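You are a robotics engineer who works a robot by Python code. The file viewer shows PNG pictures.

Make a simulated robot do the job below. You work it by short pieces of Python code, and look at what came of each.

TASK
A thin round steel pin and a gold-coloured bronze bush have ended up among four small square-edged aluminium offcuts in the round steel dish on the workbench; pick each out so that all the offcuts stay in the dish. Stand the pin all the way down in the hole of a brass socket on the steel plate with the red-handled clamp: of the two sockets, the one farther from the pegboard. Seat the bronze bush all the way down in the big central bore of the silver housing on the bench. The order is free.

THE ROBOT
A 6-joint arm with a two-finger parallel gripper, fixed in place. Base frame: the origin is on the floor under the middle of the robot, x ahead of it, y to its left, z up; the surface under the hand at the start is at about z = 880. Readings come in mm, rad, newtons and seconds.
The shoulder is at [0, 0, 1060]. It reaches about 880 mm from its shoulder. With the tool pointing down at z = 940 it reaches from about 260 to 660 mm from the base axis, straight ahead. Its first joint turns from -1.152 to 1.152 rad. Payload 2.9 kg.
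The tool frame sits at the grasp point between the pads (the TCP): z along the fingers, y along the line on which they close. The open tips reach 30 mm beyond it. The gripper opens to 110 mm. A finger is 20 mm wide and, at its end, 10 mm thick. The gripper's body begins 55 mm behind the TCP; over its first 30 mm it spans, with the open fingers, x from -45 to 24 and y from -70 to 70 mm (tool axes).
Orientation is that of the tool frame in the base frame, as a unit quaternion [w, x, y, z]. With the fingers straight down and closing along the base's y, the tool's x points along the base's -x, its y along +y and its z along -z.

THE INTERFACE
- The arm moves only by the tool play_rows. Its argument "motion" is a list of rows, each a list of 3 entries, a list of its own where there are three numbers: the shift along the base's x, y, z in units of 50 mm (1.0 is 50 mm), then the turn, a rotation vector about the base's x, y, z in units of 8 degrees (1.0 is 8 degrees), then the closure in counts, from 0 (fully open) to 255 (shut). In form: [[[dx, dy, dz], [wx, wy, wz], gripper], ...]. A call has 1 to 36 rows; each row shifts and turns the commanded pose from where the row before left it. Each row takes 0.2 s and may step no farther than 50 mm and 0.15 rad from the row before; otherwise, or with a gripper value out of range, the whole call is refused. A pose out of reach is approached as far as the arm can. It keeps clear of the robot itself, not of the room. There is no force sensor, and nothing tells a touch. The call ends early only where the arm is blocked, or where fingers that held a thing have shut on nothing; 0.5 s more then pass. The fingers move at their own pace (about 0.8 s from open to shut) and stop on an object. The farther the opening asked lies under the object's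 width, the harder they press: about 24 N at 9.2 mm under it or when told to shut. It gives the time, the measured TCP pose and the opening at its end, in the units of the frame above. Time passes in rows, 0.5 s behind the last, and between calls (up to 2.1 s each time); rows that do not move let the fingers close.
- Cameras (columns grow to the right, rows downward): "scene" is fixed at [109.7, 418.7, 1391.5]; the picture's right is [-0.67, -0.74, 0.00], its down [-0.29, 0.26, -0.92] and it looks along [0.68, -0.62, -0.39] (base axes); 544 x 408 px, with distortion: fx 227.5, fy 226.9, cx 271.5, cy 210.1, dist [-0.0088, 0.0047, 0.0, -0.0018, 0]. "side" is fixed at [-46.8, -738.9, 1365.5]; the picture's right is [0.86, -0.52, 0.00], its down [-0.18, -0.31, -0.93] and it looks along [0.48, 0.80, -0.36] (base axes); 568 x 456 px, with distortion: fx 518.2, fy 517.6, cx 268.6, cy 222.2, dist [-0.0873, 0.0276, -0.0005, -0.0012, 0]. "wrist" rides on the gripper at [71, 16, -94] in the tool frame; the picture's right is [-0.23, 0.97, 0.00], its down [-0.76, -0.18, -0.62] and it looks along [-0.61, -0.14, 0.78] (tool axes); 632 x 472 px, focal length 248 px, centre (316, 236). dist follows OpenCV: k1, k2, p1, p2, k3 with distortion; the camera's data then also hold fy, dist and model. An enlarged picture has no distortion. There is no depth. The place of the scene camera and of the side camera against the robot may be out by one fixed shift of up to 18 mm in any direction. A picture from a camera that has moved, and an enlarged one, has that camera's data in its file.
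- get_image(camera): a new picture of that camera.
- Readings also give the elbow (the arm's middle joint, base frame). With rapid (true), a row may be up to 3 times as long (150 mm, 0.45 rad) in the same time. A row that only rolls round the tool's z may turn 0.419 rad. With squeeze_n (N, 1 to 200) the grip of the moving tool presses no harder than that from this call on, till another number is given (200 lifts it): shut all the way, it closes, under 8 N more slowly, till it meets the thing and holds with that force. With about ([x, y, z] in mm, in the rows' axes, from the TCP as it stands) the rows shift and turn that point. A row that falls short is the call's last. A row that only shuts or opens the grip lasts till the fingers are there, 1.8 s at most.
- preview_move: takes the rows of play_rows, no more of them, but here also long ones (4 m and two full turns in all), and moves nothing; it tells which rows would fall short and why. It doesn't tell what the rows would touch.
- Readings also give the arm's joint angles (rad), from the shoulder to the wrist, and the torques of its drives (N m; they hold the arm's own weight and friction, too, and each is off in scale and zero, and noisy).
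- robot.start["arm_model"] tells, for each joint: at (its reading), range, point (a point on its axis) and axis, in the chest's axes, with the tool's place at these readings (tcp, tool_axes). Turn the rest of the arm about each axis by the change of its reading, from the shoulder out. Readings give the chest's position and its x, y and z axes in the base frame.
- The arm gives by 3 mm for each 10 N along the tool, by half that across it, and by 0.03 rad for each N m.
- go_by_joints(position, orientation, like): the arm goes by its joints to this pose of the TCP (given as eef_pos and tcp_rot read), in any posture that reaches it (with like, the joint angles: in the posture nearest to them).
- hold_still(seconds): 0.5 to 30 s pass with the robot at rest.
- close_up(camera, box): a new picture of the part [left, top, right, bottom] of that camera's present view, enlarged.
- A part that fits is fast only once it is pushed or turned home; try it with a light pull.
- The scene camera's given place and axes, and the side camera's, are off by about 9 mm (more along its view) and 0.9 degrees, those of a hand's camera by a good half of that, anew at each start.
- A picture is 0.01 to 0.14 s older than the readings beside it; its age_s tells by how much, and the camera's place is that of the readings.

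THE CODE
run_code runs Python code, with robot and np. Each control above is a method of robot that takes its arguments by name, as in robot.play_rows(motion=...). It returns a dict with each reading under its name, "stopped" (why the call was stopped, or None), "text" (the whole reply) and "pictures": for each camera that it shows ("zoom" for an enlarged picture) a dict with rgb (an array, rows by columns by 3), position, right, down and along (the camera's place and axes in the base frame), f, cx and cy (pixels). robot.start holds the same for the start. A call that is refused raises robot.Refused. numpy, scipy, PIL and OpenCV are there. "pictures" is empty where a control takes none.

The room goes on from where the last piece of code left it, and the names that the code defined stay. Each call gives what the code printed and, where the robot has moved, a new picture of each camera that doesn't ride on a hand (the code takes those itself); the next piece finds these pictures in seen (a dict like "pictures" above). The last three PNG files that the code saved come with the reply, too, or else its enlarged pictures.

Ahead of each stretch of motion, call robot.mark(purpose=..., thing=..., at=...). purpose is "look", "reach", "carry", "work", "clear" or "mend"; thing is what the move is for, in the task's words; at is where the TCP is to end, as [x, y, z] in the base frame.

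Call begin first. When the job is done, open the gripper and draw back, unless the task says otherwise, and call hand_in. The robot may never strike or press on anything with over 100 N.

Request:
begin()

```text
The code runs in /workdir/runs/start0.
clock: 0.0
eef_pos: [353.5, -153.3, 1170.8]
tcp_rot: [0.0, -0.001, 1.0, 0.0]
finger_gap: 110.2
joint angles: [0.41, 0.122, 0.0, 1.696, 0.0, 1.321, -0.41]
joint torques: [-0.2, -8.53, 0.4, -5.99, 0.03, 0.05, 0.02]
elbow: [69.8, -28.8, 1421.2]
chest position: [-0.1, 0.7, 1059.5]
chest axes: [[1.0, 0.0, 0.0], [0.0, 1.0, 0.0], [0.0, 0.0, 1.0]]
at 0 s; pictures: scene, side
```

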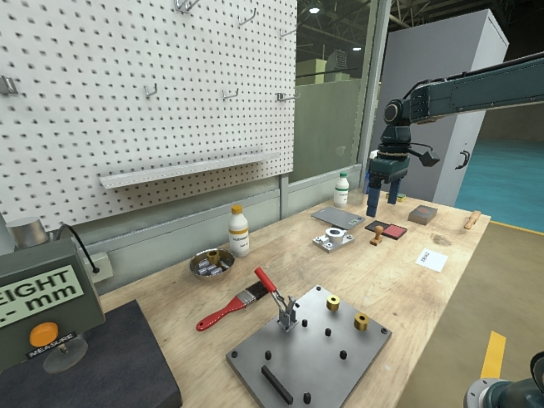

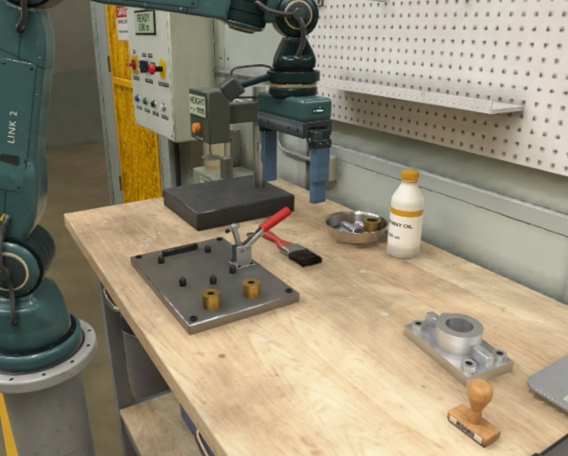

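```python
from PIL import Image
print(robot.start.keys())
print(robot.start['text'])
print(robot.start['arm_model'])
def save(p,name,s=1):
    im=Image.fromarray(p['rgb'].astype(np.uint8))
    if s!=1: im=im.resize((int(im.width*s),int(im.height*s)),Image.LANCZOS)
    im.save(name)
r1=robot.close_up(camera='scene',box=[175,235,250,291])
print(r1['text'],{k:(v if k!='rgb' else v.shape) for k,v in r1['pictures']['zoom'].items()})
r2=robot.close_up(camera='side',box=[315,190,400,258])
r3=robot.get_image(camera='wrist')
print({k:(v if k!='rgb' else v.shape) for k,v in r3['pictures']['wrist'].items()})
save(r1['pictures']['zoom'],'a.png');save(r2['pictures']['zoom'],'b.png');save(r3['pictures']['wrist'],'c.png',1.5)
```

```text
dict_keys(['stopped', 'text', 'clock', 'eef_pos', 'tcp_rot', 'finger_gap', 'joint angles', 'joint torques', 'elbow', 'chest position', 'chest axes', 'pictures', 'arm_model'])
clock: 0.0
eef_pos: [353.5, -153.3, 1170.8]
tcp_rot: [0.0, -0.001, 1.0, 0.0]
finger_gap: 110.2
joint angles: [0.41, 0.122, 0.0, 1.696, 0.0, 1.321, -0.41]
joint torques: [-0.2, -8.53, 0.4, -5.99, 0.03, 0.05, 0.02]
elbow: [69.8, -28.8, 1421.2]
chest position: [-0.1, 0.7, 1059.5]
chest axes: [[1.0, 0.0, 0.0], [0.0, 1.0, 0.0], [0.0, 0.0, 1.0]]
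{'at': [0.41033, 0.12305, 0.0, 1.69663, 0.0, 1.32191, -0.41033], 'range': [[-1.11701, 1.11701], [-1.46608, 2.05949], [0.0, 0.0], [0.03491, 2.56563], [-1.46608, 1.46608], [-2.00713, 2.00713], [-3.00197, 3.00197]], 'point': [[0.0, 0.0, -119.0], [0.0, 0.0, 0.0], [12.4, -5.4, 109.3], [67.8, -29.5, 360.9], [298.5, -129.8, 326.9], [352.4, -153.3, 312.0], [352.4, -153.3, 246.0]], 'axis': [[0.0, 0.0, -1.0], [0.3989, 0.917, 0.0], [0.0, 0.0, 0.0], [0.3989, 0.917, 0.0], [-0.2258, 0.0982, -0.9692], [0.3988, 0.917, 0.0], [0.0, 0.0, -1.0]], 'slides': [False, False, False, False, False, False, False], 'tcp': [352.4, -153.3, 111.0], 'tool_axes': [[-1.0, 0.0, 0.0], [0.0, 1.0, 0.0], [0.0, 0.0, -1.0]]}
7.25 times; it has an f, cx and cy of its own {'position': array([ 109.7,  418.7, 1391.5]), 'right': array([-0.6712, -0.7412,  0.    ]), 'down': array([-0.286 ,  0.259 , -0.9226]), 'along': array([ 0.6839, -0.6193, -0.3858]), 'f': 1650.5, 'cx': 699.4, 'cy': -180.2, 'age_s': 0.053, 'rgb': (410, 544, 3)}
{'position': array([ 282.2, -137.1, 1264.9]), 'right': array([ 2.268e-01,  9.739e-01, -6.000e-04]), 'down': array([ 0.7626, -0.1772,  0.6222]), 'along': array([ 0.6058, -0.1416, -0.7829]), 'f': 247.8, 'cx': 316.0, 'cy': 236.0, 'age_s': 0.039, 'rgb': (472, 632, 3)}
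at 0 s; pictures: a.png, b.png, c.png
```

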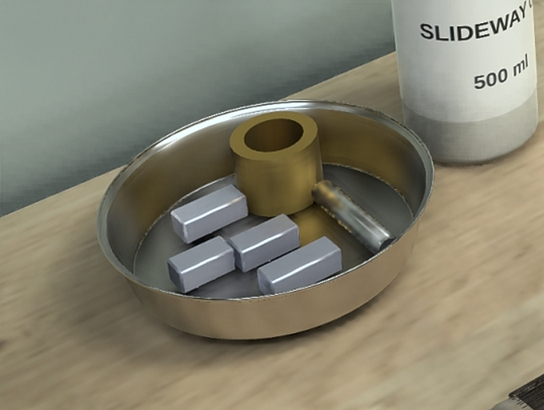

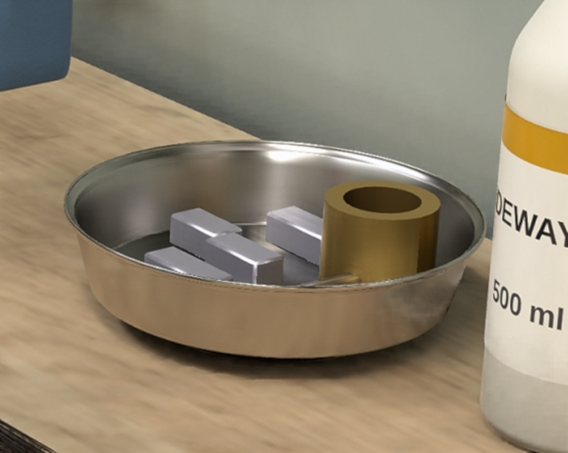

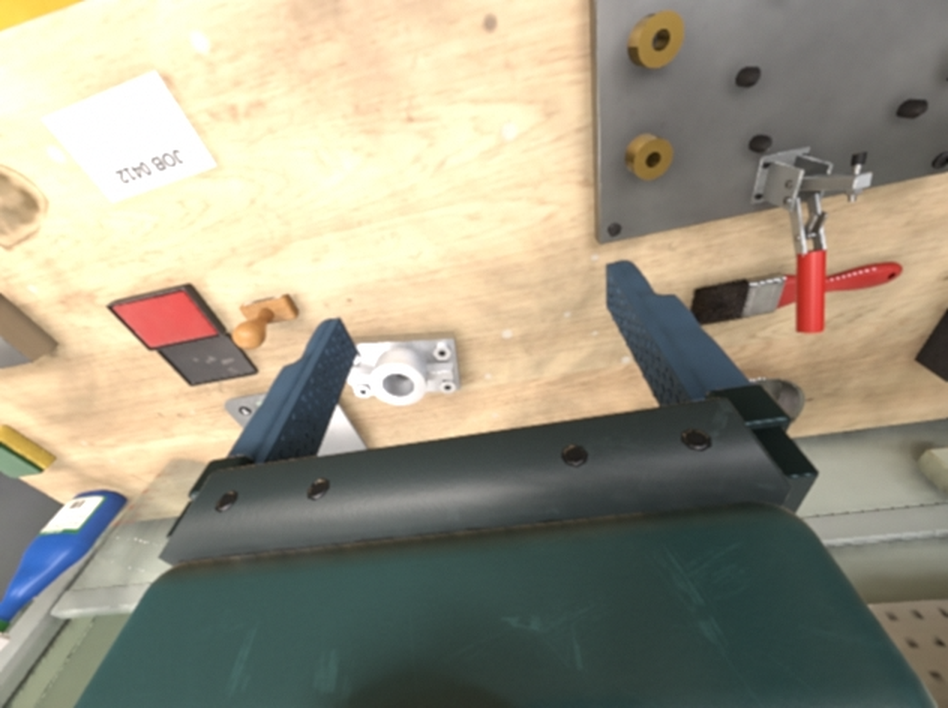

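```python
Z={}
def zoom(cam,box,name=None,s=1.5):
    r=robot.close_up(camera=cam,box=[float(b) for b in box]); p=r['pictures']['zoom']
    if name: Z[name]=p; save(p,name+'.png',s)
    return p
Z['dish_scene']=r1['pictures']['zoom'];Z['dish_side']=r2['pictures']['zoom'];Z['w0']=r3['pictures']['wrist']
zoom('scene',[305,275,395,343],'sock_scene')
zoom('side',[180,255,310,359],'sock_side')
zoom('wrist',[370,0,590,165],'sock_w')
```

```text
at 0 s; pictures: sock_scene.png, sock_side.png, sock_w.png
```

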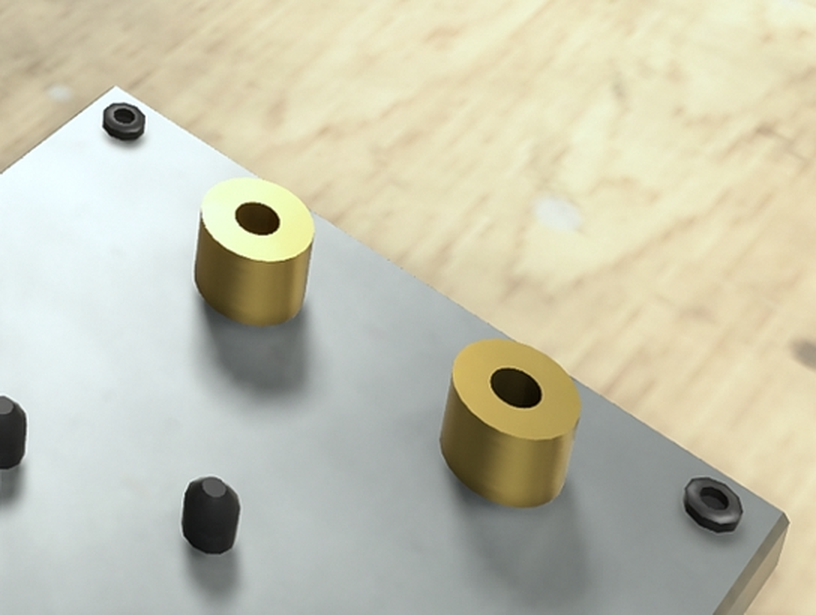

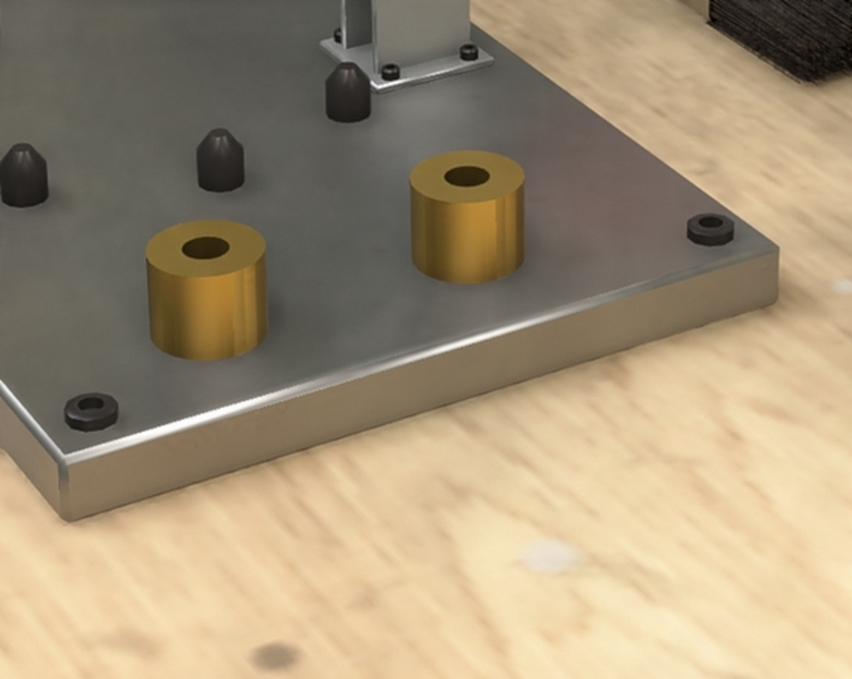

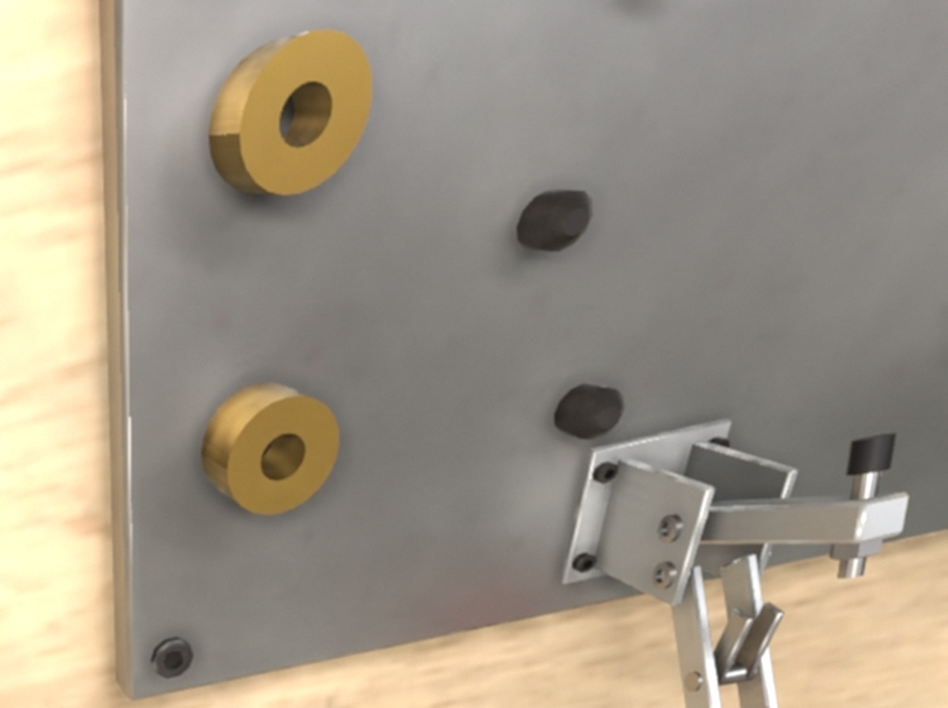

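```python
zoom('scene',[300,215,370,268],'h_scene')
zoom('side',[395,295,520,395],'h_side')
zoom('wrist',[220,205,330,288],'h_w')
```

```text
at 0 s; pictures: h_scene.png, h_side.png, h_w.png
```

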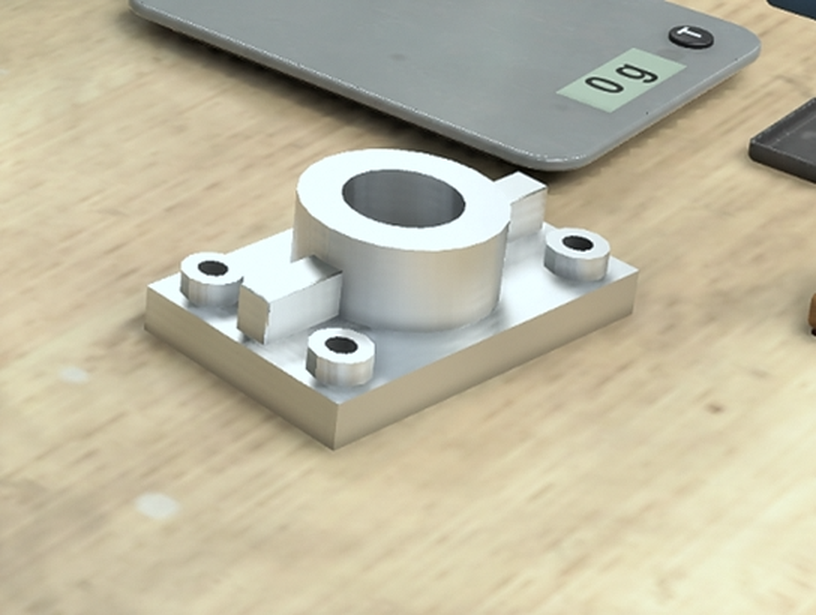

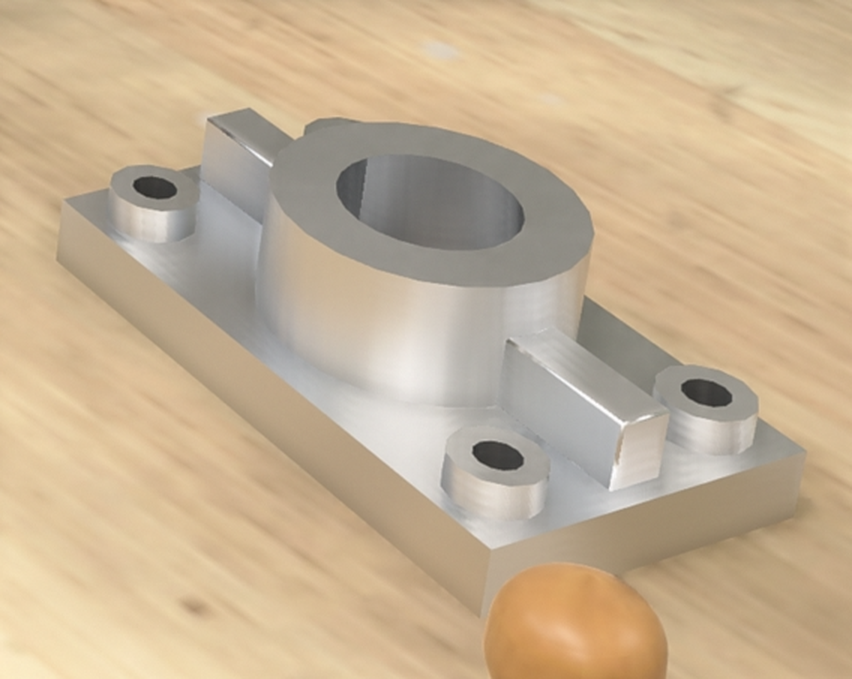

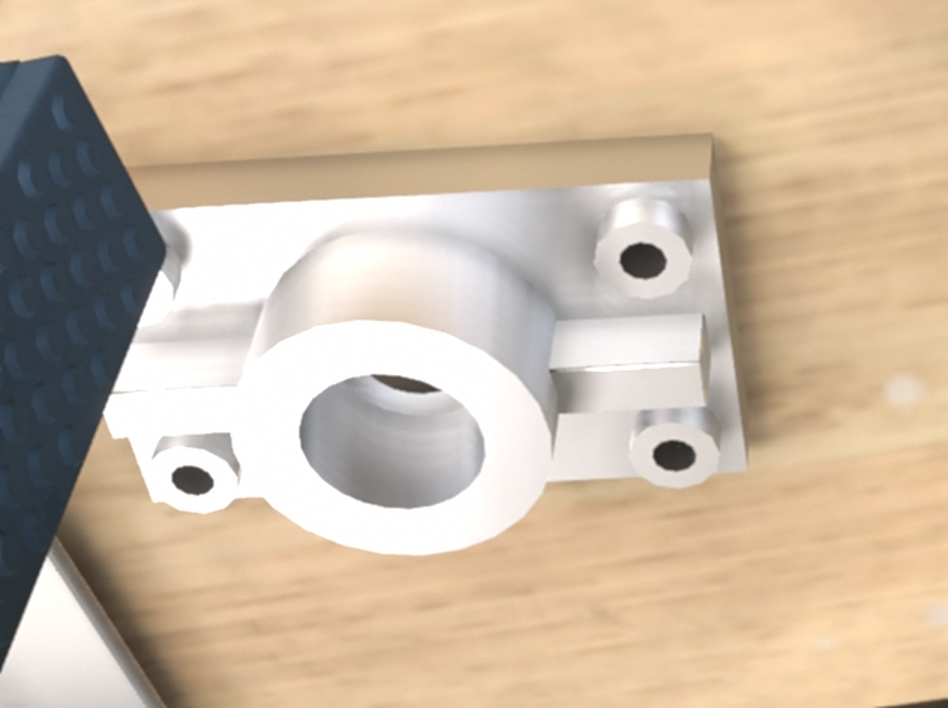

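```python
from scipy.spatial.transform import Rotation as R
from scipy.optimize import least_squares
import cv2
def ray(p,uv,s=1.5):
    u=(uv[0]+0.5)/s-0.5; v=(uv[1]+0.5)/s-0.5
    d=np.array(p['right'])*(u-p['cx'])/p['f']+np.array(p['down'])*(v-p['cy'])/p['f']+np.array(p['along'])
    return np.array(p['position'],float),d/np.linalg.norm(d)
def tri(rays):
    A=np.zeros((3,3));b=np.zeros(3)
    for o,d in rays:
        M=np.eye(3)-np.outer(d,d);A+=M;b+=M@o
    x=np.linalg.solve(A,b)
    return x,[round(float(np.linalg.norm(np.cross(x-o,d))),1) for o,d in rays]
def onz(r,z):
    o,d=r; return o+d*(z-o[2])/d[2]
np.set_printoptions(precision=2,suppress=True,linewidth=160)
OBS={
'sockA':[('sock_scene',(516,388)),('sock_side',(206,248)),('sock_w',(306,114))],
'sockB':[('sock_scene',(257,218)),('sock_side',(467,176)),('sock_w',(283,457))],
'bolt1':[('sock_scene',(124,116)),('sock_side',(710,222)),('sock_w',(174,659))],
'bolt2':[('sock_scene',(714,498)),('sock_side',(91,403))],
'pc1':[('sock_scene',(115,87)),('sock_side',(778,246)),('sock_w',(133,698))],
'bore':[('h_scene',(403.5,198)),('h_side',(430,202)),('h_w',(392,440))],
'hh1':[('h_scene',(341,345)),('h_side',(154,187)),('h_w',(643,260))],
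'hh2':[('h_scene',(212,268)),('h_w',(674,455))],
'hh3':[('h_scene',(577,243)),('h_side',(498,455))],
'hh4':[('h_side',(706,392)),('h_w',(192,479))],
'hc1':[('h_scene',(335,403)),('h_side',(65,199)),('h_w',(711,180))],
'hc1b':[('h_scene',(333,449)),('h_side',(57,260)),('h_w',(712,133))],
'hc2':[('h_scene',(147,286)),('h_w',(747,469))],
'hc3':[('h_scene',(638,269)),('h_side',(492,549))],
'hc4':[('h_side',(806,451)),('h_w',(153,501))],
'spot1':[('h_scene',(74,374)),('h_w',(904,389))],
'spot2':[('sock_scene',(558,214)),('sock_side',(548,555))],
}
for k,v in OBS.items():
    print(k,*tri([ray(Z[n],uv) for n,uv in v]))
print('bush',*tri([ray(Z['dish_scene'],(274,135),1),ray(Z['dish_side'],(382,199),1)]))
for n in Z: print(n,{k:v for k,v in Z[n].items() if k!='rgb'})
```

```text
sockA [279.35 -15.46 934.31] [16.2, 6.8, 22.1]
sockB [357.4  -17.   936.77] [11.7, 6.9, 17.9]
bolt1 [420.09 -41.42 917.66] [8.9, 6.5, 14.7]
bolt2 [221.29 -45.68 915.37] [4.3, 4.3]
pc1 [433.37 -54.49 913.04] [8.8, 6.5, 14.3]
bore [ 547.89 -308.2   946.36] [13.9, 9.2, 17.1]
hh1 [ 527.43 -247.15  924.22] [11.3, 8.9, 15.1]
hh2 [ 562.88 -234.61  951.17] [2.6, 2.6]
hh3 [ 502.03 -374.98  927.76] [2.9, 2.9]
hh4 [ 591.5  -363.89  901.96] [0.8, 0.8]
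hc1 [ 516.51 -229.76  914.96] [10.9, 8.8, 14.9]
hc1b [ 515.98 -230.27  897.6 ] [11.0, 8.8, 15.3]
hc2 [ 580.87 -224.13  940.15] [2.2, 2.2]
hc3 [ 484.71 -388.69  919.41] [2.7, 2.7]
hc4 [ 604.53 -382.34  892.36] [0.8, 0.8]
spot1 [ 583.98 -190.45  918.69] [3.0, 3.0]
spot2 [ 304.55 -135.53  894.06] [2.3, 2.3]
bush [754.51 113.62 935.35] [3.7, 3.7]
dish_scene {'position': array([ 109.7,  418.7, 1391.5]), 'right': array([-0.67, -0.74,  0.  ]), 'down': array([-0.29,  0.26, -0.92]), 'along': array([ 0.68, -0.62, -0.39]), 'f': 1650.5, 'cx': 699.4, 'cy': -180.2, 'age_s': 0.053}
dish_side {'position': array([ -46.8, -738.9, 1365.5]), 'right': array([ 0.86, -0.52,  0.  ]), 'down': array([-0.18, -0.31, -0.93]), 'along': array([ 0.48,  0.8 , -0.36]), 'f': 3425.3, 'cx': -306.8, 'cy': 214.4, 'age_s': 0.035}
w0 {'position': array([ 282.2, -137.1, 1264.9]), 'right': array([ 0.23,  0.97, -0.  ]), 'down': array([ 0.76, -0.18,  0.62]), 'along': array([ 0.61, -0.14, -0.78]), 'f': 247.8, 'cx': 316.0, 'cy': 236.0, 'age_s': 0.039}
sock_scene {'position': array([ 109.7,  418.7, 1391.5]), 'right': array([-0.67, -0.74,  0.  ]), 'down': array([-0.29,  0.26, -0.92]), 'along': array([ 0.68, -0.62, -0.39]), 'f': 1352.6, 'cx': -198.2, 'cy': -387.4, 'age_s': 0.053}
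sock_side {'position': array([ -46.8, -738.9, 1365.5]), 'right': array([ 0.86, -0.52,  0.  ]), 'down': array([-0.18, -0.31, -0.93]), 'along': array([ 0.48,  0.8 , -0.36]), 'f': 2230.4, 'cx': 386.3, 'cy': -141.7, 'age_s': 0.035}
sock_w {'position': array([ 282.2, -137.1, 1264.9]), 'right': array([ 0.23,  0.97, -0.  ]), 'down': array([ 0.76, -0.18,  0.62]), 'along': array([ 0.61, -0.14, -0.78]), 'f': 708.9, 'cx': -153.1, 'cy': 675.1, 'age_s': 0.039}
h_scene {'position': array([ 109.7,  418.7, 1391.5]), 'right': array([-0.67, -0.74,  0.  ]), 'down': array([-0.29,  0.26, -0.92]), 'along': array([ 0.68, -0.62, -0.39]), 'f': 1745.6, 'cx': -217.4, 'cy': -37.9, 'age_s': 0.053}
h_side {'position': array([ -46.8, -738.9, 1365.5]), 'right': array([ 0.86, -0.52,  0.  ]), 'down': array([-0.18, -0.31, -0.93]), 'along': array([ 0.48,  0.8 , -0.36]), 'f': 2229.5, 'cx': -548.2, 'cy': -315.5, 'age_s': 0.035}
h_w {'position': array([ 282.2, -137.1, 1264.9]), 'right': array([ 0.23,  0.97, -0.  ]), 'down': array([ 0.76, -0.18,  0.62]), 'along': array([ 0.61, -0.14, -0.78]), 'f': 1409.2, 'cx': 549.2, 'cy': 176.3, 'age_s': 0.039}
at 0 s; pictures: none, as the robot has not moved
```

```python
import time, os
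print(os.cpu_count())
t=time.time()
zoom('scene',[335,140,445,222],'g_scene')
zoom('side',[215,85,375,213],'g_side')
zoom('wrist',[100,140,560,484-12],'g_w')
print(time.time()-t)
```

```text
2
3.597105026245117
at 0 s; pictures: g_scene.png, g_side.png, g_w.png
```

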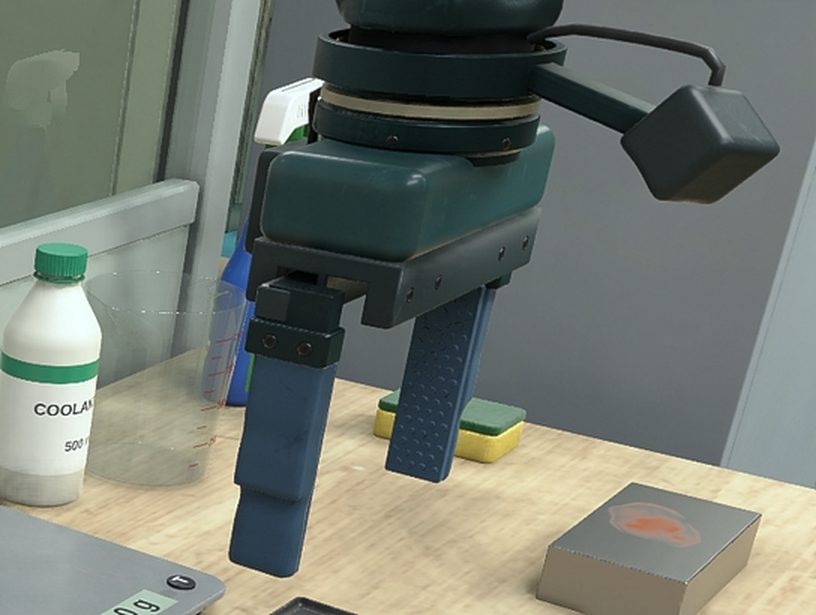

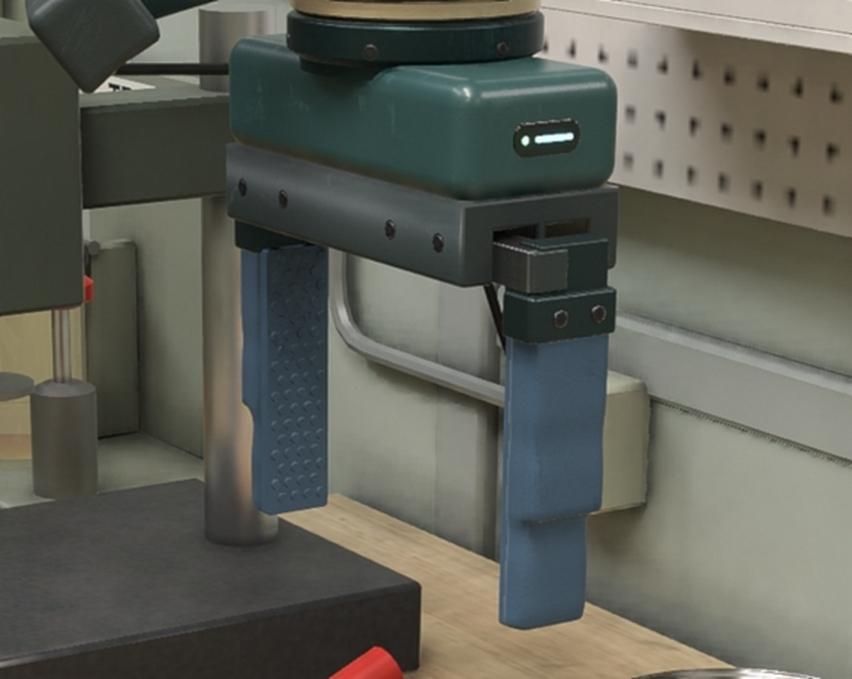

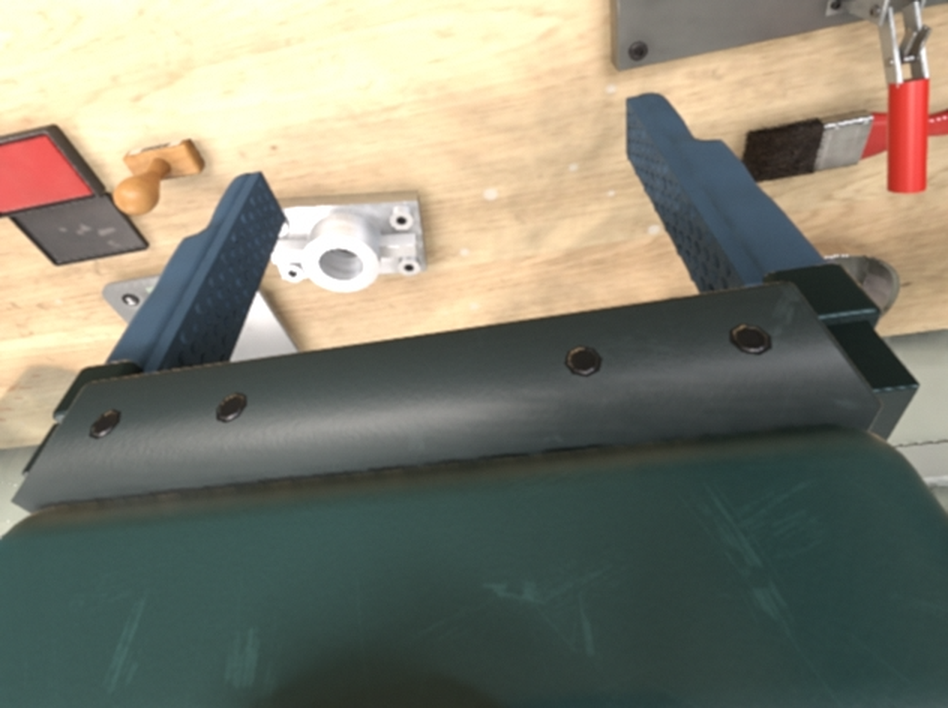

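```python
SZ={'scene':(544,408),'side':(568,456),'wrist':(632,472)}
F0={'scene':(227.2,271.5,210.1),'side':(517.9,268.6,222.2),'wrist':(247.8,316,236)}
def mosaic(cam,box,k=4,tile=4):
    W,H=SZ[cam]; f0,cx0,cy0=F0[cam]
    tw,th=W/tile,H/tile
    f=f0*k; cx=(cx0-box[0])*k; cy=(cy0-box[1])*k
    w,h=int((box[2]-box[0])*k),int((box[3]-box[1])*k)
    acc=np.zeros((h,w,3),np.float32);wt=np.zeros((h,w),np.float32)
    nx=max(1,int(np.ceil((box[2]-box[0]-tw)/(tw*0.85)))+1);ny=max(1,int(np.ceil((box[3]-box[1]-th)/(th*0.85)))+1)
    for x in np.linspace(box[0],max(box[0],box[2]-tw),nx):
        for y in np.linspace(box[1],max(box[1],box[3]-th),ny):
            x=min(x,W-tw);y=min(y,H-th)
            p=zoom(cam,[x,y,x+tw,y+th])
            s=f/p['f']
            M=np.array([[s,0,cx-0.5-s*(p['cx']-0.5)],[0,s,cy-0.5-s*(p['cy']-0.5)]])
            hh,ww=p['rgb'].shape[:2]
            wgt=np.outer(np.minimum(np.arange(hh),np.arange(hh)[::-1]).clip(0,40),np.minimum(np.arange(ww),np.arange(ww)[::-1]).clip(0,40)).astype(np.float32)
            g=cv2.warpAffine(wgt,M,(w,h));acc+=cv2.warpAffine(p['rgb'].astype(np.float32),M,(w,h),flags=cv2.INTER_CUBIC,borderMode=cv2.BORDER_REPLICATE)*g[...,None];wt+=g
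    q=dict(p);q.update(rgb=(acc/np.maximum(wt,1e-6)[...,None]).clip(0,255).astype(np.uint8),f=f,cx=cx,cy=cy,cam=cam)
    return q
t=time.time()
Z['M_scene']=mosaic('scene',[0,130,544,408],k=5,tile=5);print(time.time()-t)
Z['M_side']=mosaic('side',[0,80,568,456],k=3,tile=3);print(time.time()-t)
Z['M_w0']=mosaic('wrist',[0,0,632,400],k=3,tile=3);print(time.time()-t)
def proj0(p,X):
    d=X-np.array(p['position']);z=d@np.array(p['along'])
    return np.stack([p['cx']+p['f']*(d@np.array(p['right']))/z-0.5,p['cy']+p['f']*(d@np.array(p['down']))/z-0.5],-1)
def ortho(p,z,xr,yr,res,pf=None):
    pf=pf or proj0
    xs=np.arange(xr[1],xr[0],-res);ys=np.arange(yr[1],yr[0],-res)
    G=np.stack(list(np.meshgrid(xs,ys,indexing='ij'))+[np.full((len(xs),len(ys)),float(z))],-1)
    uv=pf(p,G).astype(np.float32)
    return cv2.remap(p['rgb'].astype(np.uint8),uv[...,0],uv[...,1],cv2.INTER_CUBIC)
for n in ['M_scene','M_side','M_w0']:
    Image.fromarray(ortho(Z[n],885,(120,920),(-700,500),1.0)).save('o_'+n+'.png')
```

```text
19.14898681640625
28.873926401138306
37.66447877883911
at 0 s; pictures: o_M_scene.png, o_M_side.png, o_M_w0.png
```

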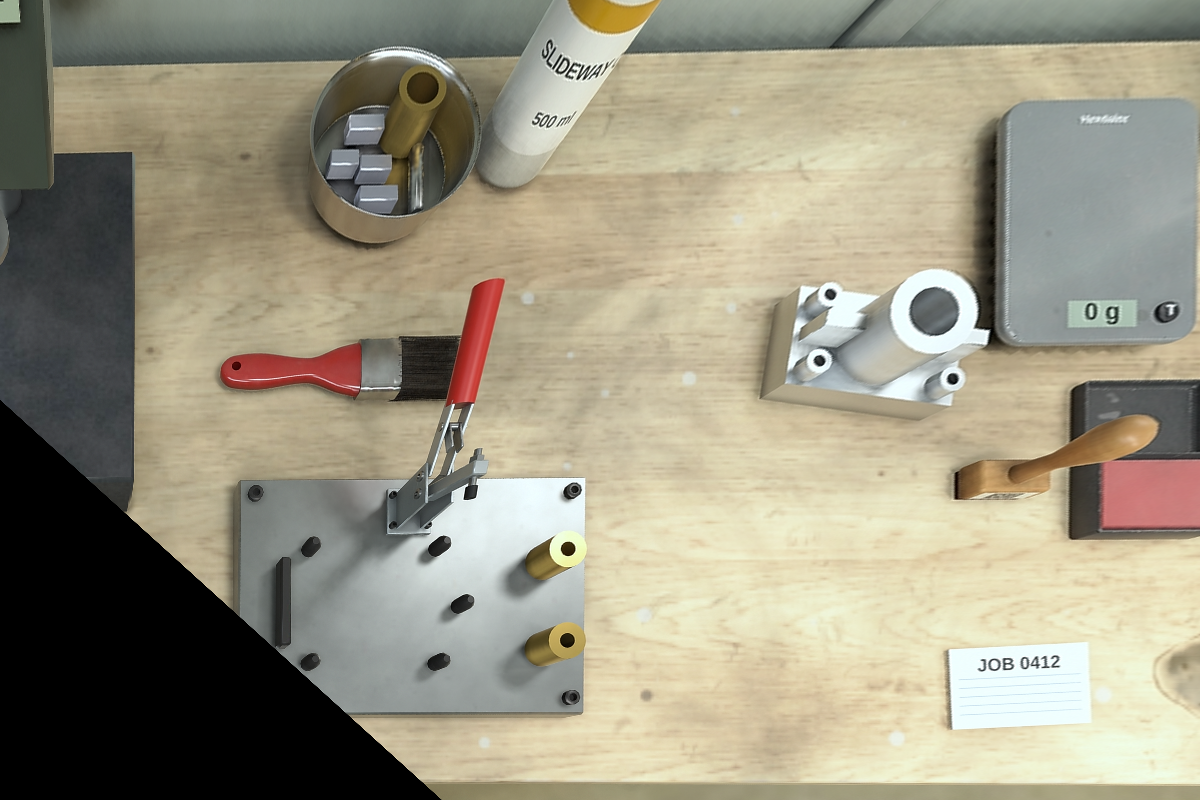

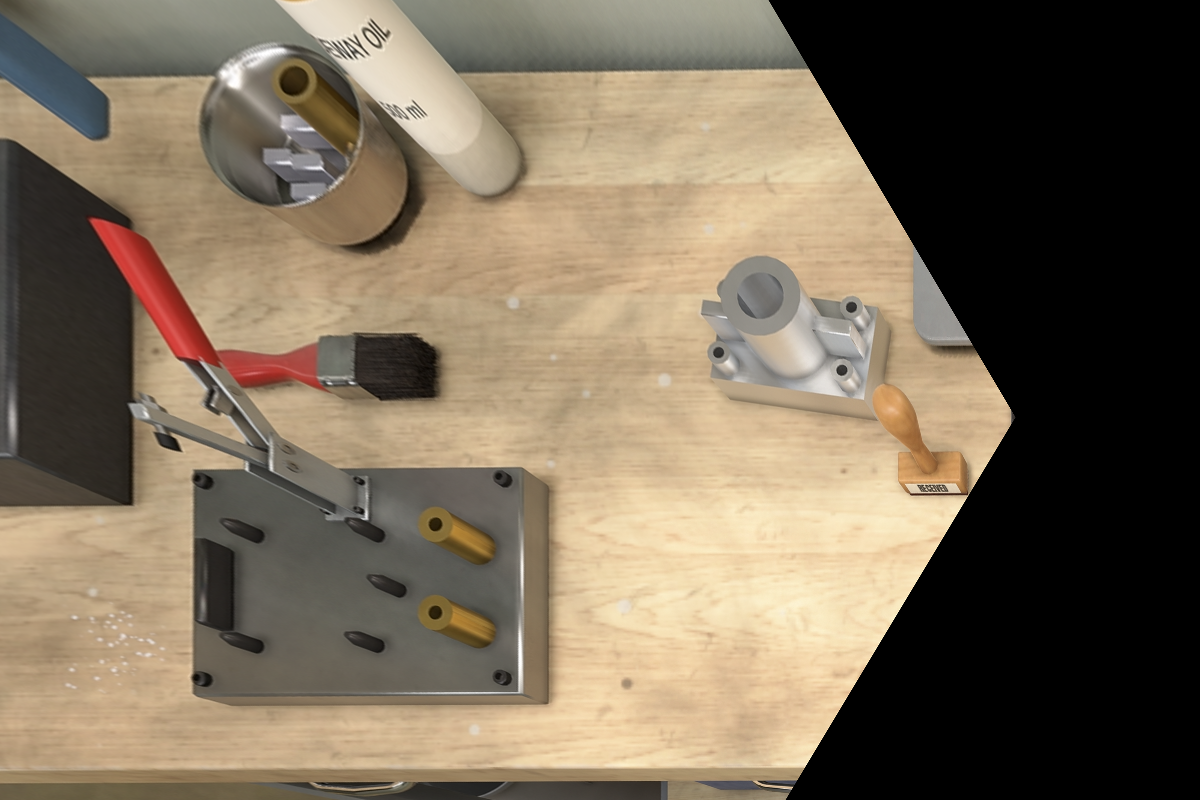

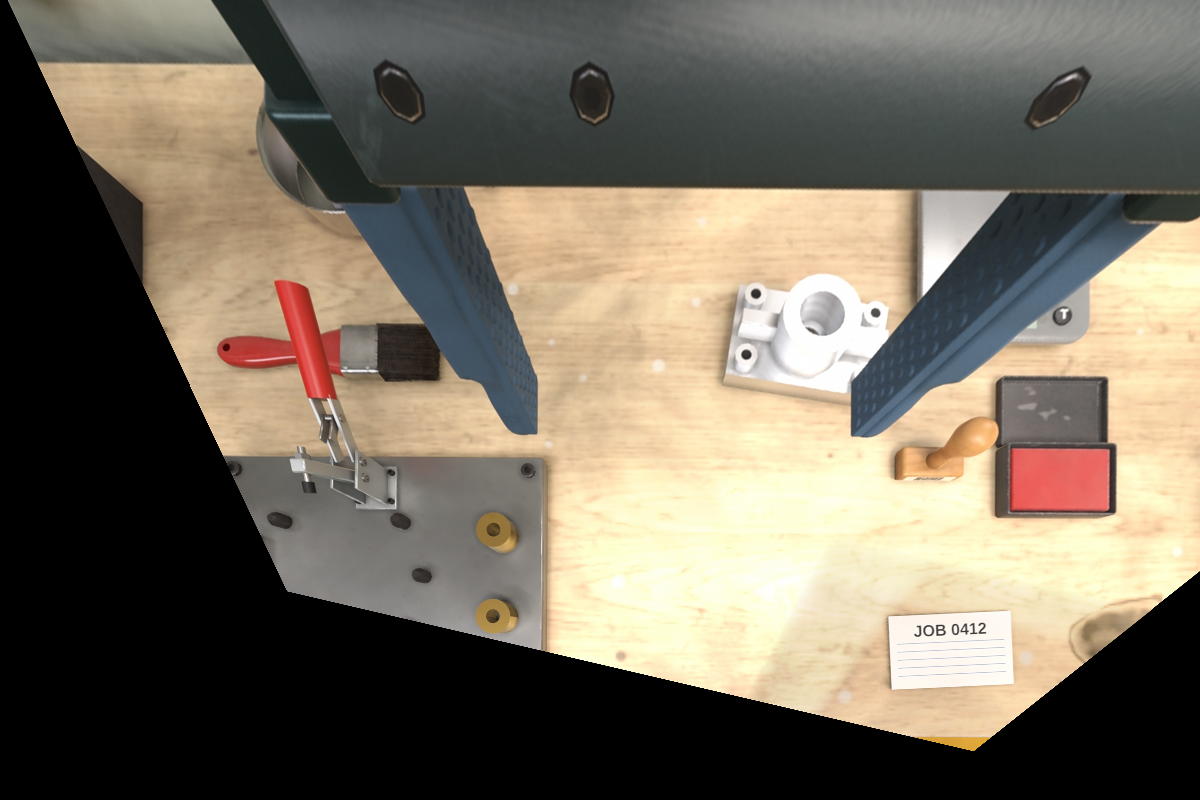

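```python
zoom('wrist',[180,195,270,262],'tipL_w')
zoom('wrist',[385,160,475,227],'tipR_w')
zoom('scene',[355,175,415,220],'tip_scene')
```

```text
at 0 s; pictures: tipL_w.png, tipR_w.png, tip_scene.png
```

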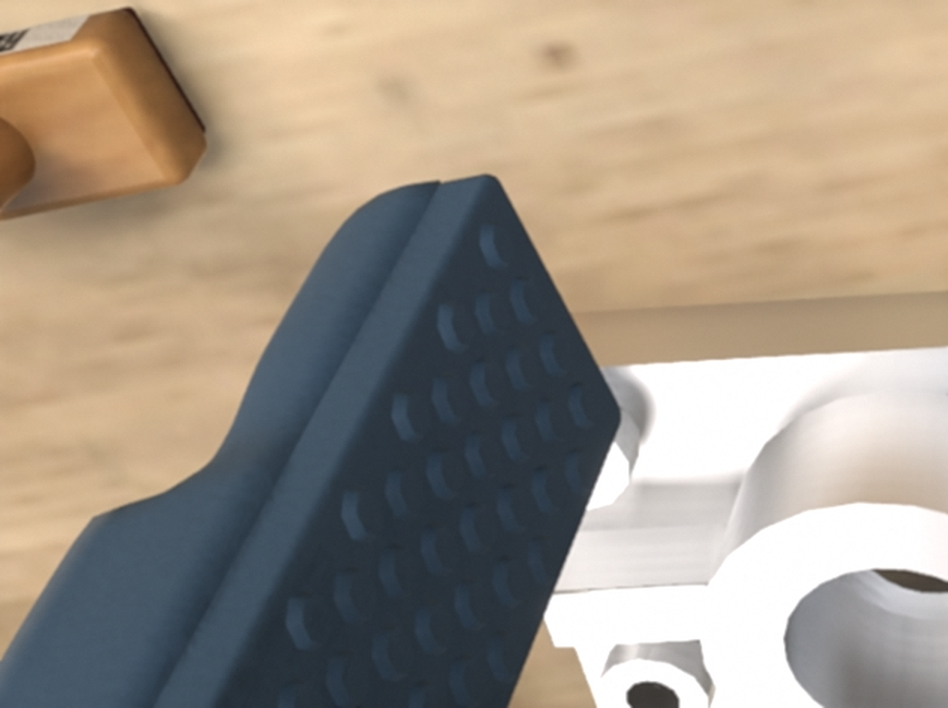

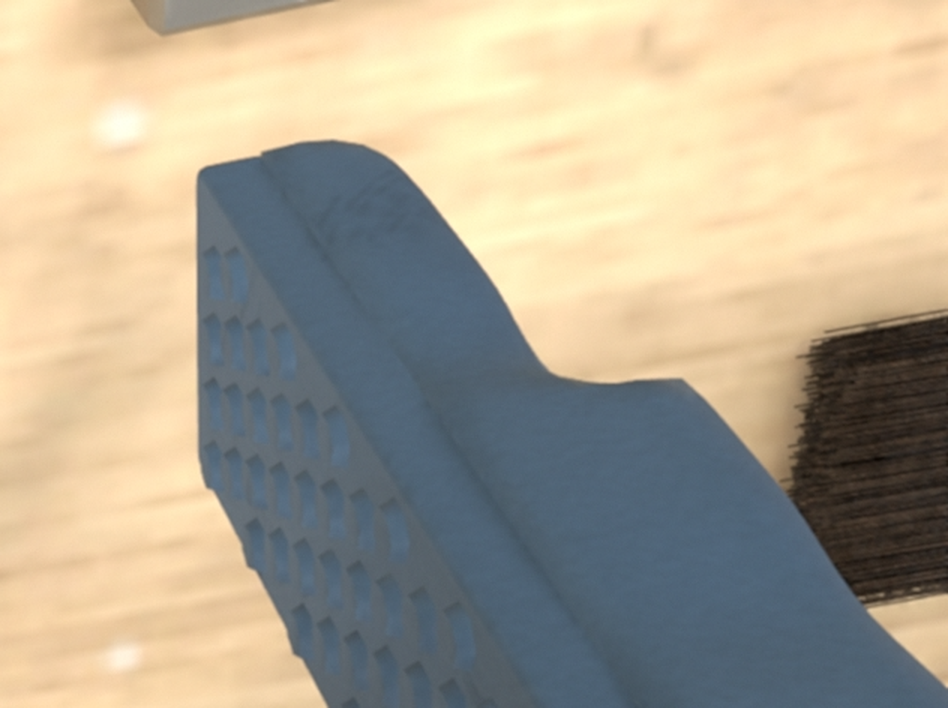

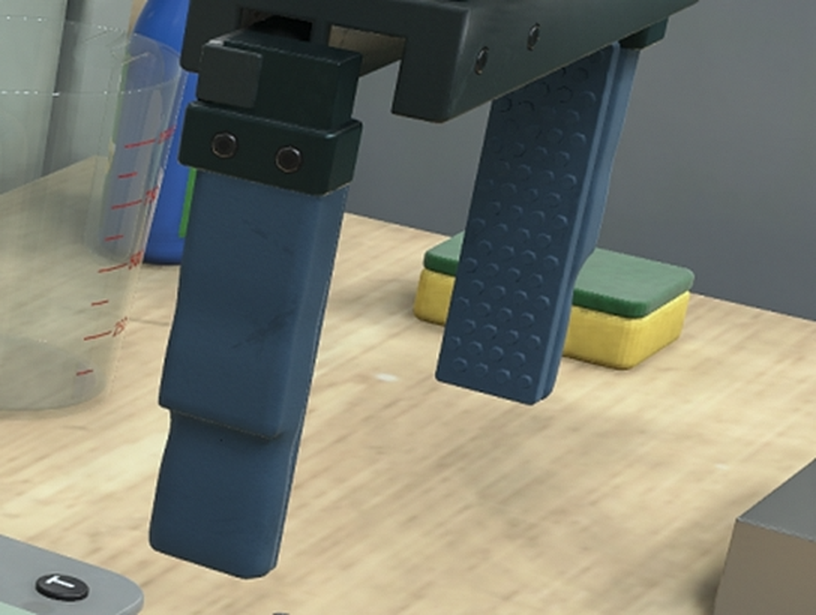

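```python
lib=r'''
import numpy as np, cv2
from scipy.spatial.transform import Rotation as R
from scipy.optimize import least_squares
from scipy.sparse import lil_matrix
def camR(p):
    M=np.stack([p['right'],p['down'],p['along']],1).astype(float)
    U,_,V=np.linalg.svd(M);return U@V
def q2R(q): return R.from_quat([q[1],q[2],q[3],q[0]]).as_matrix()
def rv(v): return cv2.Rodrigues(np.asarray(v,float))[0]
'''
exec(lib)
for n,p in Z.items():
    p['cam']='scene' if 'scene' in n else 'side' if 'side' in n else 'wrist'
    p['st']=0
ST={0:dict(p=np.array(robot.start['eef_pos'],float),R=q2R(robot.start['tcp_rot']),gap=robot.start['finger_gap'])}
print(robot.start['eef_pos'],robot.start['tcp_rot'])
w=Z['w0'];print('mount',ST[0]['R'].T@(w['position']-ST[0]['p']));print(np.round(ST[0]['R'].T@camR(w),4).tolist())
def px(uv,s=1.5): return ((uv[0]+0.5)/s-0.5,(uv[1]+0.5)/s-0.5)
# obs: (picture, point name, uv (pixel index coords), sigma px)
O=[]
for k,v in OBS.items():
    if k.startswith('spot'): continue
    for n,uv in v: O.append((n,k,px(uv),1.0))
TO=[] # tool obs
for n,k,uv in [('tipL_w','tip+-',(494,174)),('tipL_w','tip--',(622,412)),('tipR_w','tip++',(197,168)),('tipR_w','tip-+',(198,470)),
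   ('tip_scene','tip--',(434,381)),('tip_scene','tip+-',(535,406)),('g_side','tip++',(270,515)),('g_side','tip-+',(328,506)),
   ('g_w','s-a',(105,423)),('g_w','s-b',(232,407)),('g_w','s+b',(583,361)),('g_w','s+a',(751,339)),
   ('g_scene','s+a',(410,294)),('g_scene','s+b',(438,281)),('g_scene','s-b',(501,253)),('g_scene','s-a',(526,242)),
   ('g_side','s+a',(242,187)),('g_side','s+b',(283,198)),('g_side','s-b',(390,229)),('g_side','s-a',(438,242))]:
    TO.append((n,k,px(uv),3.0 if n.startswith('tip') and n.endswith('_w') else 1.0))
def o2w(c,r,z=885): return np.array([920-r,500-c,z],float)
for k,v in {'T1':[(528,298),(514,302),(514,289)],'T2':[(689,378),(665,380),(658,365)],'T3':[(646,695),(627,683),(621,656)],'T4':[(605,393),(586,394),(583,378)],
  'T5':[(571,355),(553,357),(552,343)],'T6':[(881,474),(844,470),(833,453)],'T7':[(484,742),(474,729),None],'T8':[(731,308),None,(698,298)],'T9':[(737,220),(709,229),(701,221)],
  'T10':[(949,649),None,(889,616)],'T11':[(1088,642),None,(1010,611)],'T12':[(1091,722),None,(1013,683)],'T13':[(952,729),None,(892,689)],'T14':[(734,110),(706,126),None]}.items():
    for n,c in zip(['M_scene','M_side','M_w0'],v):
        if c: O.append((n,k,tuple(proj0(Z[n],o2w(*c))),1.5))
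CAL={c:np.zeros(7) for c in SZ};DS={0:np.zeros(6)};PT={};G=dict(zt=880.,sx=24.,sz=-65.,sa=55.,sb=30.,tw=10.,tz=30.)
def toolpose(st,DS_=None):
    d=(DS_ or DS).get(st,np.zeros(6));s=ST[st];return s['p']+d[:3],rv(d[3:])@s['R']
def campose(p,CAL_=None,DS_=None):
    c=(CAL_ or CAL)[p['cam']]
    if 'R0' not in p: p['R0']=camR(p)
    R0=p['R0'];o=np.array(p['position'],float)+R0@c[:3];Rc=R0@rv(c[3:6])
    if p['cam']=='wrist':
        d=(DS_ or DS).get(p['st'],np.zeros(6));D=rv(d[3:]);t=ST[p['st']]['p']
        o=t+d[:3]+D@(o-t);Rc=D@Rc
    return o,Rc,p['f']*(1+c[6])
def proj(p,X,cp=None):
    o,Rc,f=cp or campose(p);d=(np.asarray(X,float)-o)@Rc
    return np.stack([p['cx']+f*d[...,0]/d[...,2]-0.5,p['cy']+f*d[...,1]/d[...,2]-0.5],-1)
def ray(p,uv,s=1.5):
    if isinstance(p,str): p=Z[p]
    o,Rc,f=campose(p);d=Rc@np.array([((uv[0]+0.5)/s-p['cx'])/f,((uv[1]+0.5)/s-p['cy'])/f,1]);return o,d/np.linalg.norm(d)
def toolpt(k,g,gap):
    sg=lambda c:1 if c=='+' else -1
    if k.startswith('tip'): return np.array([sg(k[3])*g['tw'],sg(k[4])*gap/2,g['tz']])
    return np.array([g['sx'],sg(k[1])*g['s'+k[2]],g['sz']])
GP=dict(zt=(880,5),sx=(24,3),sz=(-65,10),sa=(55,10),sb=(30,10),tw=(10,0.4),tz=(30,0.4))
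CP={'scene':[12,12,15,.016,.016,.016,.01],'side':[12,12,15,.016,.016,.016,.01],'wrist':[4,4,5,.009,.009,.009,.01]}
SP=np.array([.4,.4,.4,.002,.002,.002])
SAMEZ=[('sockA','sockB'),('bolt1','bolt2'),('hh1','hh2'),('hh1','hh3'),('hh1','hh4'),('hc1','hc2'),('hc1','hc3'),('hc1','hc4')]
def BA(verbose=True):
    global COV
    names=sorted({o[1] for o in O})
    for k in names:
        if k not in PT:
            rs=[ray(Z[o[0]],o[2],1) for o in O if o[1]==k]
            PT[k]=onz(rs[0],G['zt']) if k[0]=='T' else tri(rs)[0]
    cams=list(CAL);sts=sorted(ST);gk=list(G)
    for s in sts: DS.setdefault(s,np.zeros(6))
    ng=21+6*len(sts)+len(gk);ix={k:i for i,k in enumerate(names)}
    isT=np.array([k[0]=='T' for k in names])
    x0=np.concatenate([CAL[c] for c in cams]+[DS[s] for s in sts]+[[G[k] for k in gk]]+[PT[k] for k in names])
    byp={}
    for o in O: byp.setdefault(o[0],[]).append(o)
    byp={n:(np.array([ix[o[1]] for o in v]),np.array([o[2] for o in v]),np.array([o[3] for o in v])) for n,v in byp.items()}
    def un(x):
        return {c:x[7*i:7*i+7] for i,c in enumerate(cams)},{s:x[21+6*i:27+6*i] for i,s in enumerate(sts)},dict(zip(gk,x[21+6*len(sts):ng])),x[ng:].reshape(-1,3)
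    def res(x):
        C,D,g,P=un(x);r=[]
        for n,(ii,uv,sg) in byp.items(): r.append(((proj(Z[n],P[ii],campose(Z[n],C,D))-uv)/sg[:,None]).ravel())
        for n,k,uv,sg in TO:
            p=Z[n];t,Rt=toolpose(p['st'],D);r.append((proj(p,t+Rt@toolpt(k,g,ST[p['st']]['gap']),campose(p,C,D))-uv)/sg)
        r.append((P[isT,2]-g['zt'])/0.1)
        r.append([(P[ix[a],2]-P[ix[b],2])/0.15 for a,b in SAMEZ])
        for c in cams: r.append(C[c]/CP[c])
        for s in sts: r.append(D[s]/SP)
        r.append([(g[k]-GP[k][0])/GP[k][1] for k in gk])
        return np.concatenate(r)
    nobs=2*len(O)
    rowpt=np.concatenate([np.repeat(v[0],2) for v in byp.values()])
    from scipy.sparse import csr_matrix,hstack,diags
    from scipy.sparse.linalg import spsolve
    x=x0.copy()
    for it in range(12):
        r=res(x);Jg=np.zeros((len(r),ng))
        for j in range(ng):
            y=x.copy();y[j]+=1e-5;Jg[:,j]=(res(y)-r)/1e-5
        I=[];Jx=[];V=[]
        for a in range(3):
            y=x.copy();y[ng+a::3]+=1e-4;dr=(res(y)-r)[:nobs]/1e-4
            I+=list(range(nobs));Jx+=list(rowpt*3+a);V+=list(dr)
        b=nobs+2*len(TO)
        for j in np.where(isT)[0]: I.append(b);Jx.append(3*j+2);V.append(10.);b+=1
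        for a_,b_ in SAMEZ: I+=[b,b];Jx+=[3*ix[a_]+2,3*ix[b_]+2];V+=[1/.15,-1/.15];b+=1
        J=hstack([csr_matrix(Jg),csr_matrix((V,(I,Jx)),shape=(len(r),len(x)-ng))]).tocsr()
        w=np.ones(len(r));m=nobs+2*len(TO)
        if it>2: w[:m]=1/(1+(r[:m]/2.5)**2)
        H=(J.T@diags(w)@J+diags(np.full(len(x),1e-6))).tocsc();dx=spsolve(H,-J.T@(w*r));x+=dx
    C,D,g,P=un(x);CAL.update(C);DS.update(D);G.update(g);PT.update(dict(zip(names,P)))
    COV=np.linalg.inv(H.toarray());sd=np.sqrt(np.diag(COV));Cs,Ds,gs,Ps=un(sd);r=res(x)
    if verbose:
        for c in cams: print(c,C[c][:3],np.degrees(C[c][3:6]),round(C[c][6]*100,2),'| sd',Cs[c][:3],np.degrees(Cs[c][3:6]),round(Cs[c][6]*100,2))
        for s in sts: print('st',s,D[s][:3],np.degrees(D[s][3:]))
        print({k:(round(float(g[k]),2),round(float(gs[k]),2)) for k in gk})
        b=0;o={}
        for n,v in byp.items(): m=2*len(v[0]);o[n]=(m//2,round(float(np.sqrt(np.mean(r[b:b+m]**2))),2));b+=m
        print(o);print('tool res',r[nobs:nobs+2*len(TO)].round(1))
        for k in names:
            if k[0]!='T': print(k,PT[k],Ps[ix[k]])
BA()
print('bush',*tri([ray(Z['dish_scene'],(274,135),1),ray(Z['dish_side'],(382,199),1)]))
```

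```text
[353.5, -153.3, 1170.8] [0.0, -0.001, 1.0, 0.0]
mount [ 71.27  16.34 -94.1 ]
[[-0.2288, -0.7622, -0.6055], [0.9735, -0.1787, -0.1428], [0.0006, -0.6222, 0.7829]]
scene [-14.16   3.43  34.76] [-0.92 -0.69  0.51] 0.04 | sd [2.35 1.26 3.21] [0.1  0.21 0.12] 0.56
side [10.32  4.97 22.72] [ 0.41 -0.11 -0.03] 0.48 | sd [2.48 1.61 5.44] [0.11 0.19 0.1 ] 0.62
wrist [  0.71  -2.35 -14.34] [-0.1   0.33 -0.51] 0.24 | sd [0.25 0.5  0.65] [0.15 0.1  0.09] 0.26
st 0 [-0.04 -0.    0.01] [0.01 0.   0.  ]
{'zt': (882.78, 1.45), 'sx': (23.36, 0.38), 'sz': (-63.2, 0.5), 'sa': (45.4, 0.27), 'sb': (24.81, 0.19), 'tw': (9.71, 0.12), 'tz': (30.05, 0.4)}
{'sock_scene': (5, 0.18), 'sock_side': (5, 0.25), 'sock_w': (4, 0.3), 'h_scene': (8, 0.25), 'h_side': (8, 0.26), 'h_w': (8, 0.3), 'M_scene': (14, 0.45), 'M_side': (9, 0.3), 'M_w0': (12, 0.62)}
tool res [ 0.  -1.1  0.5  0.6 -0.1  0.1 -0.  -0.8  0.2 -1.  -0.7 -0.1 -0.5  0.2  0.4 -0.4 -0.1  0.4 -0.  -0.   0.1  0.1 -0.1  0.2 -0.2  0.5  0.2  0.5  0.5 -0.   0.1
 -0.1  0.3 -0.1  0.1  0.3 -0.2 -0.1 -0.1  0.3]
bolt1 [434.68 -26.07 906.69] [1.05 0.91 1.33]
bolt2 [247.14 -26.86 906.69] [0.79 0.96 1.33]
bore [ 567.19 -298.2   931.7 ] [1.47 1.1  1.26]
hc1 [ 535.06 -218.22  900.26] [1.35 0.91 1.36]
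hc1b [ 534.33 -218.54  882.99] [1.39 0.93 1.45]
hc2 [ 621.95 -231.33  900.25] [1.79 1.09 1.36]
hc3 [ 512.91 -364.99  900.26] [1.35 1.28 1.36]
hc4 [ 600.63 -377.87  900.27] [1.76 1.41 1.36]
hh1 [ 546.4  -236.03  909.32] [1.39 0.95 1.32]
hh2 [ 605.23 -244.81  909.32] [1.69 1.08 1.33]
hh3 [ 529.62 -351.47  909.29] [1.4  1.25 1.32]
hh4 [ 588.11 -360.01  909.32] [1.66 1.33 1.32]
pc1 [448.45 -39.34 901.48] [1.09 0.9  1.4 ]
sockA [291.44  -2.13 927.3 ] [0.75 0.9  1.26]
sockB [370.57  -1.79 927.32] [0.85 0.9  1.26]
bush [767.65 126.98 928.94] [0.0, 0.0]
at 0 s; pictures: none, as the robot has not moved
```

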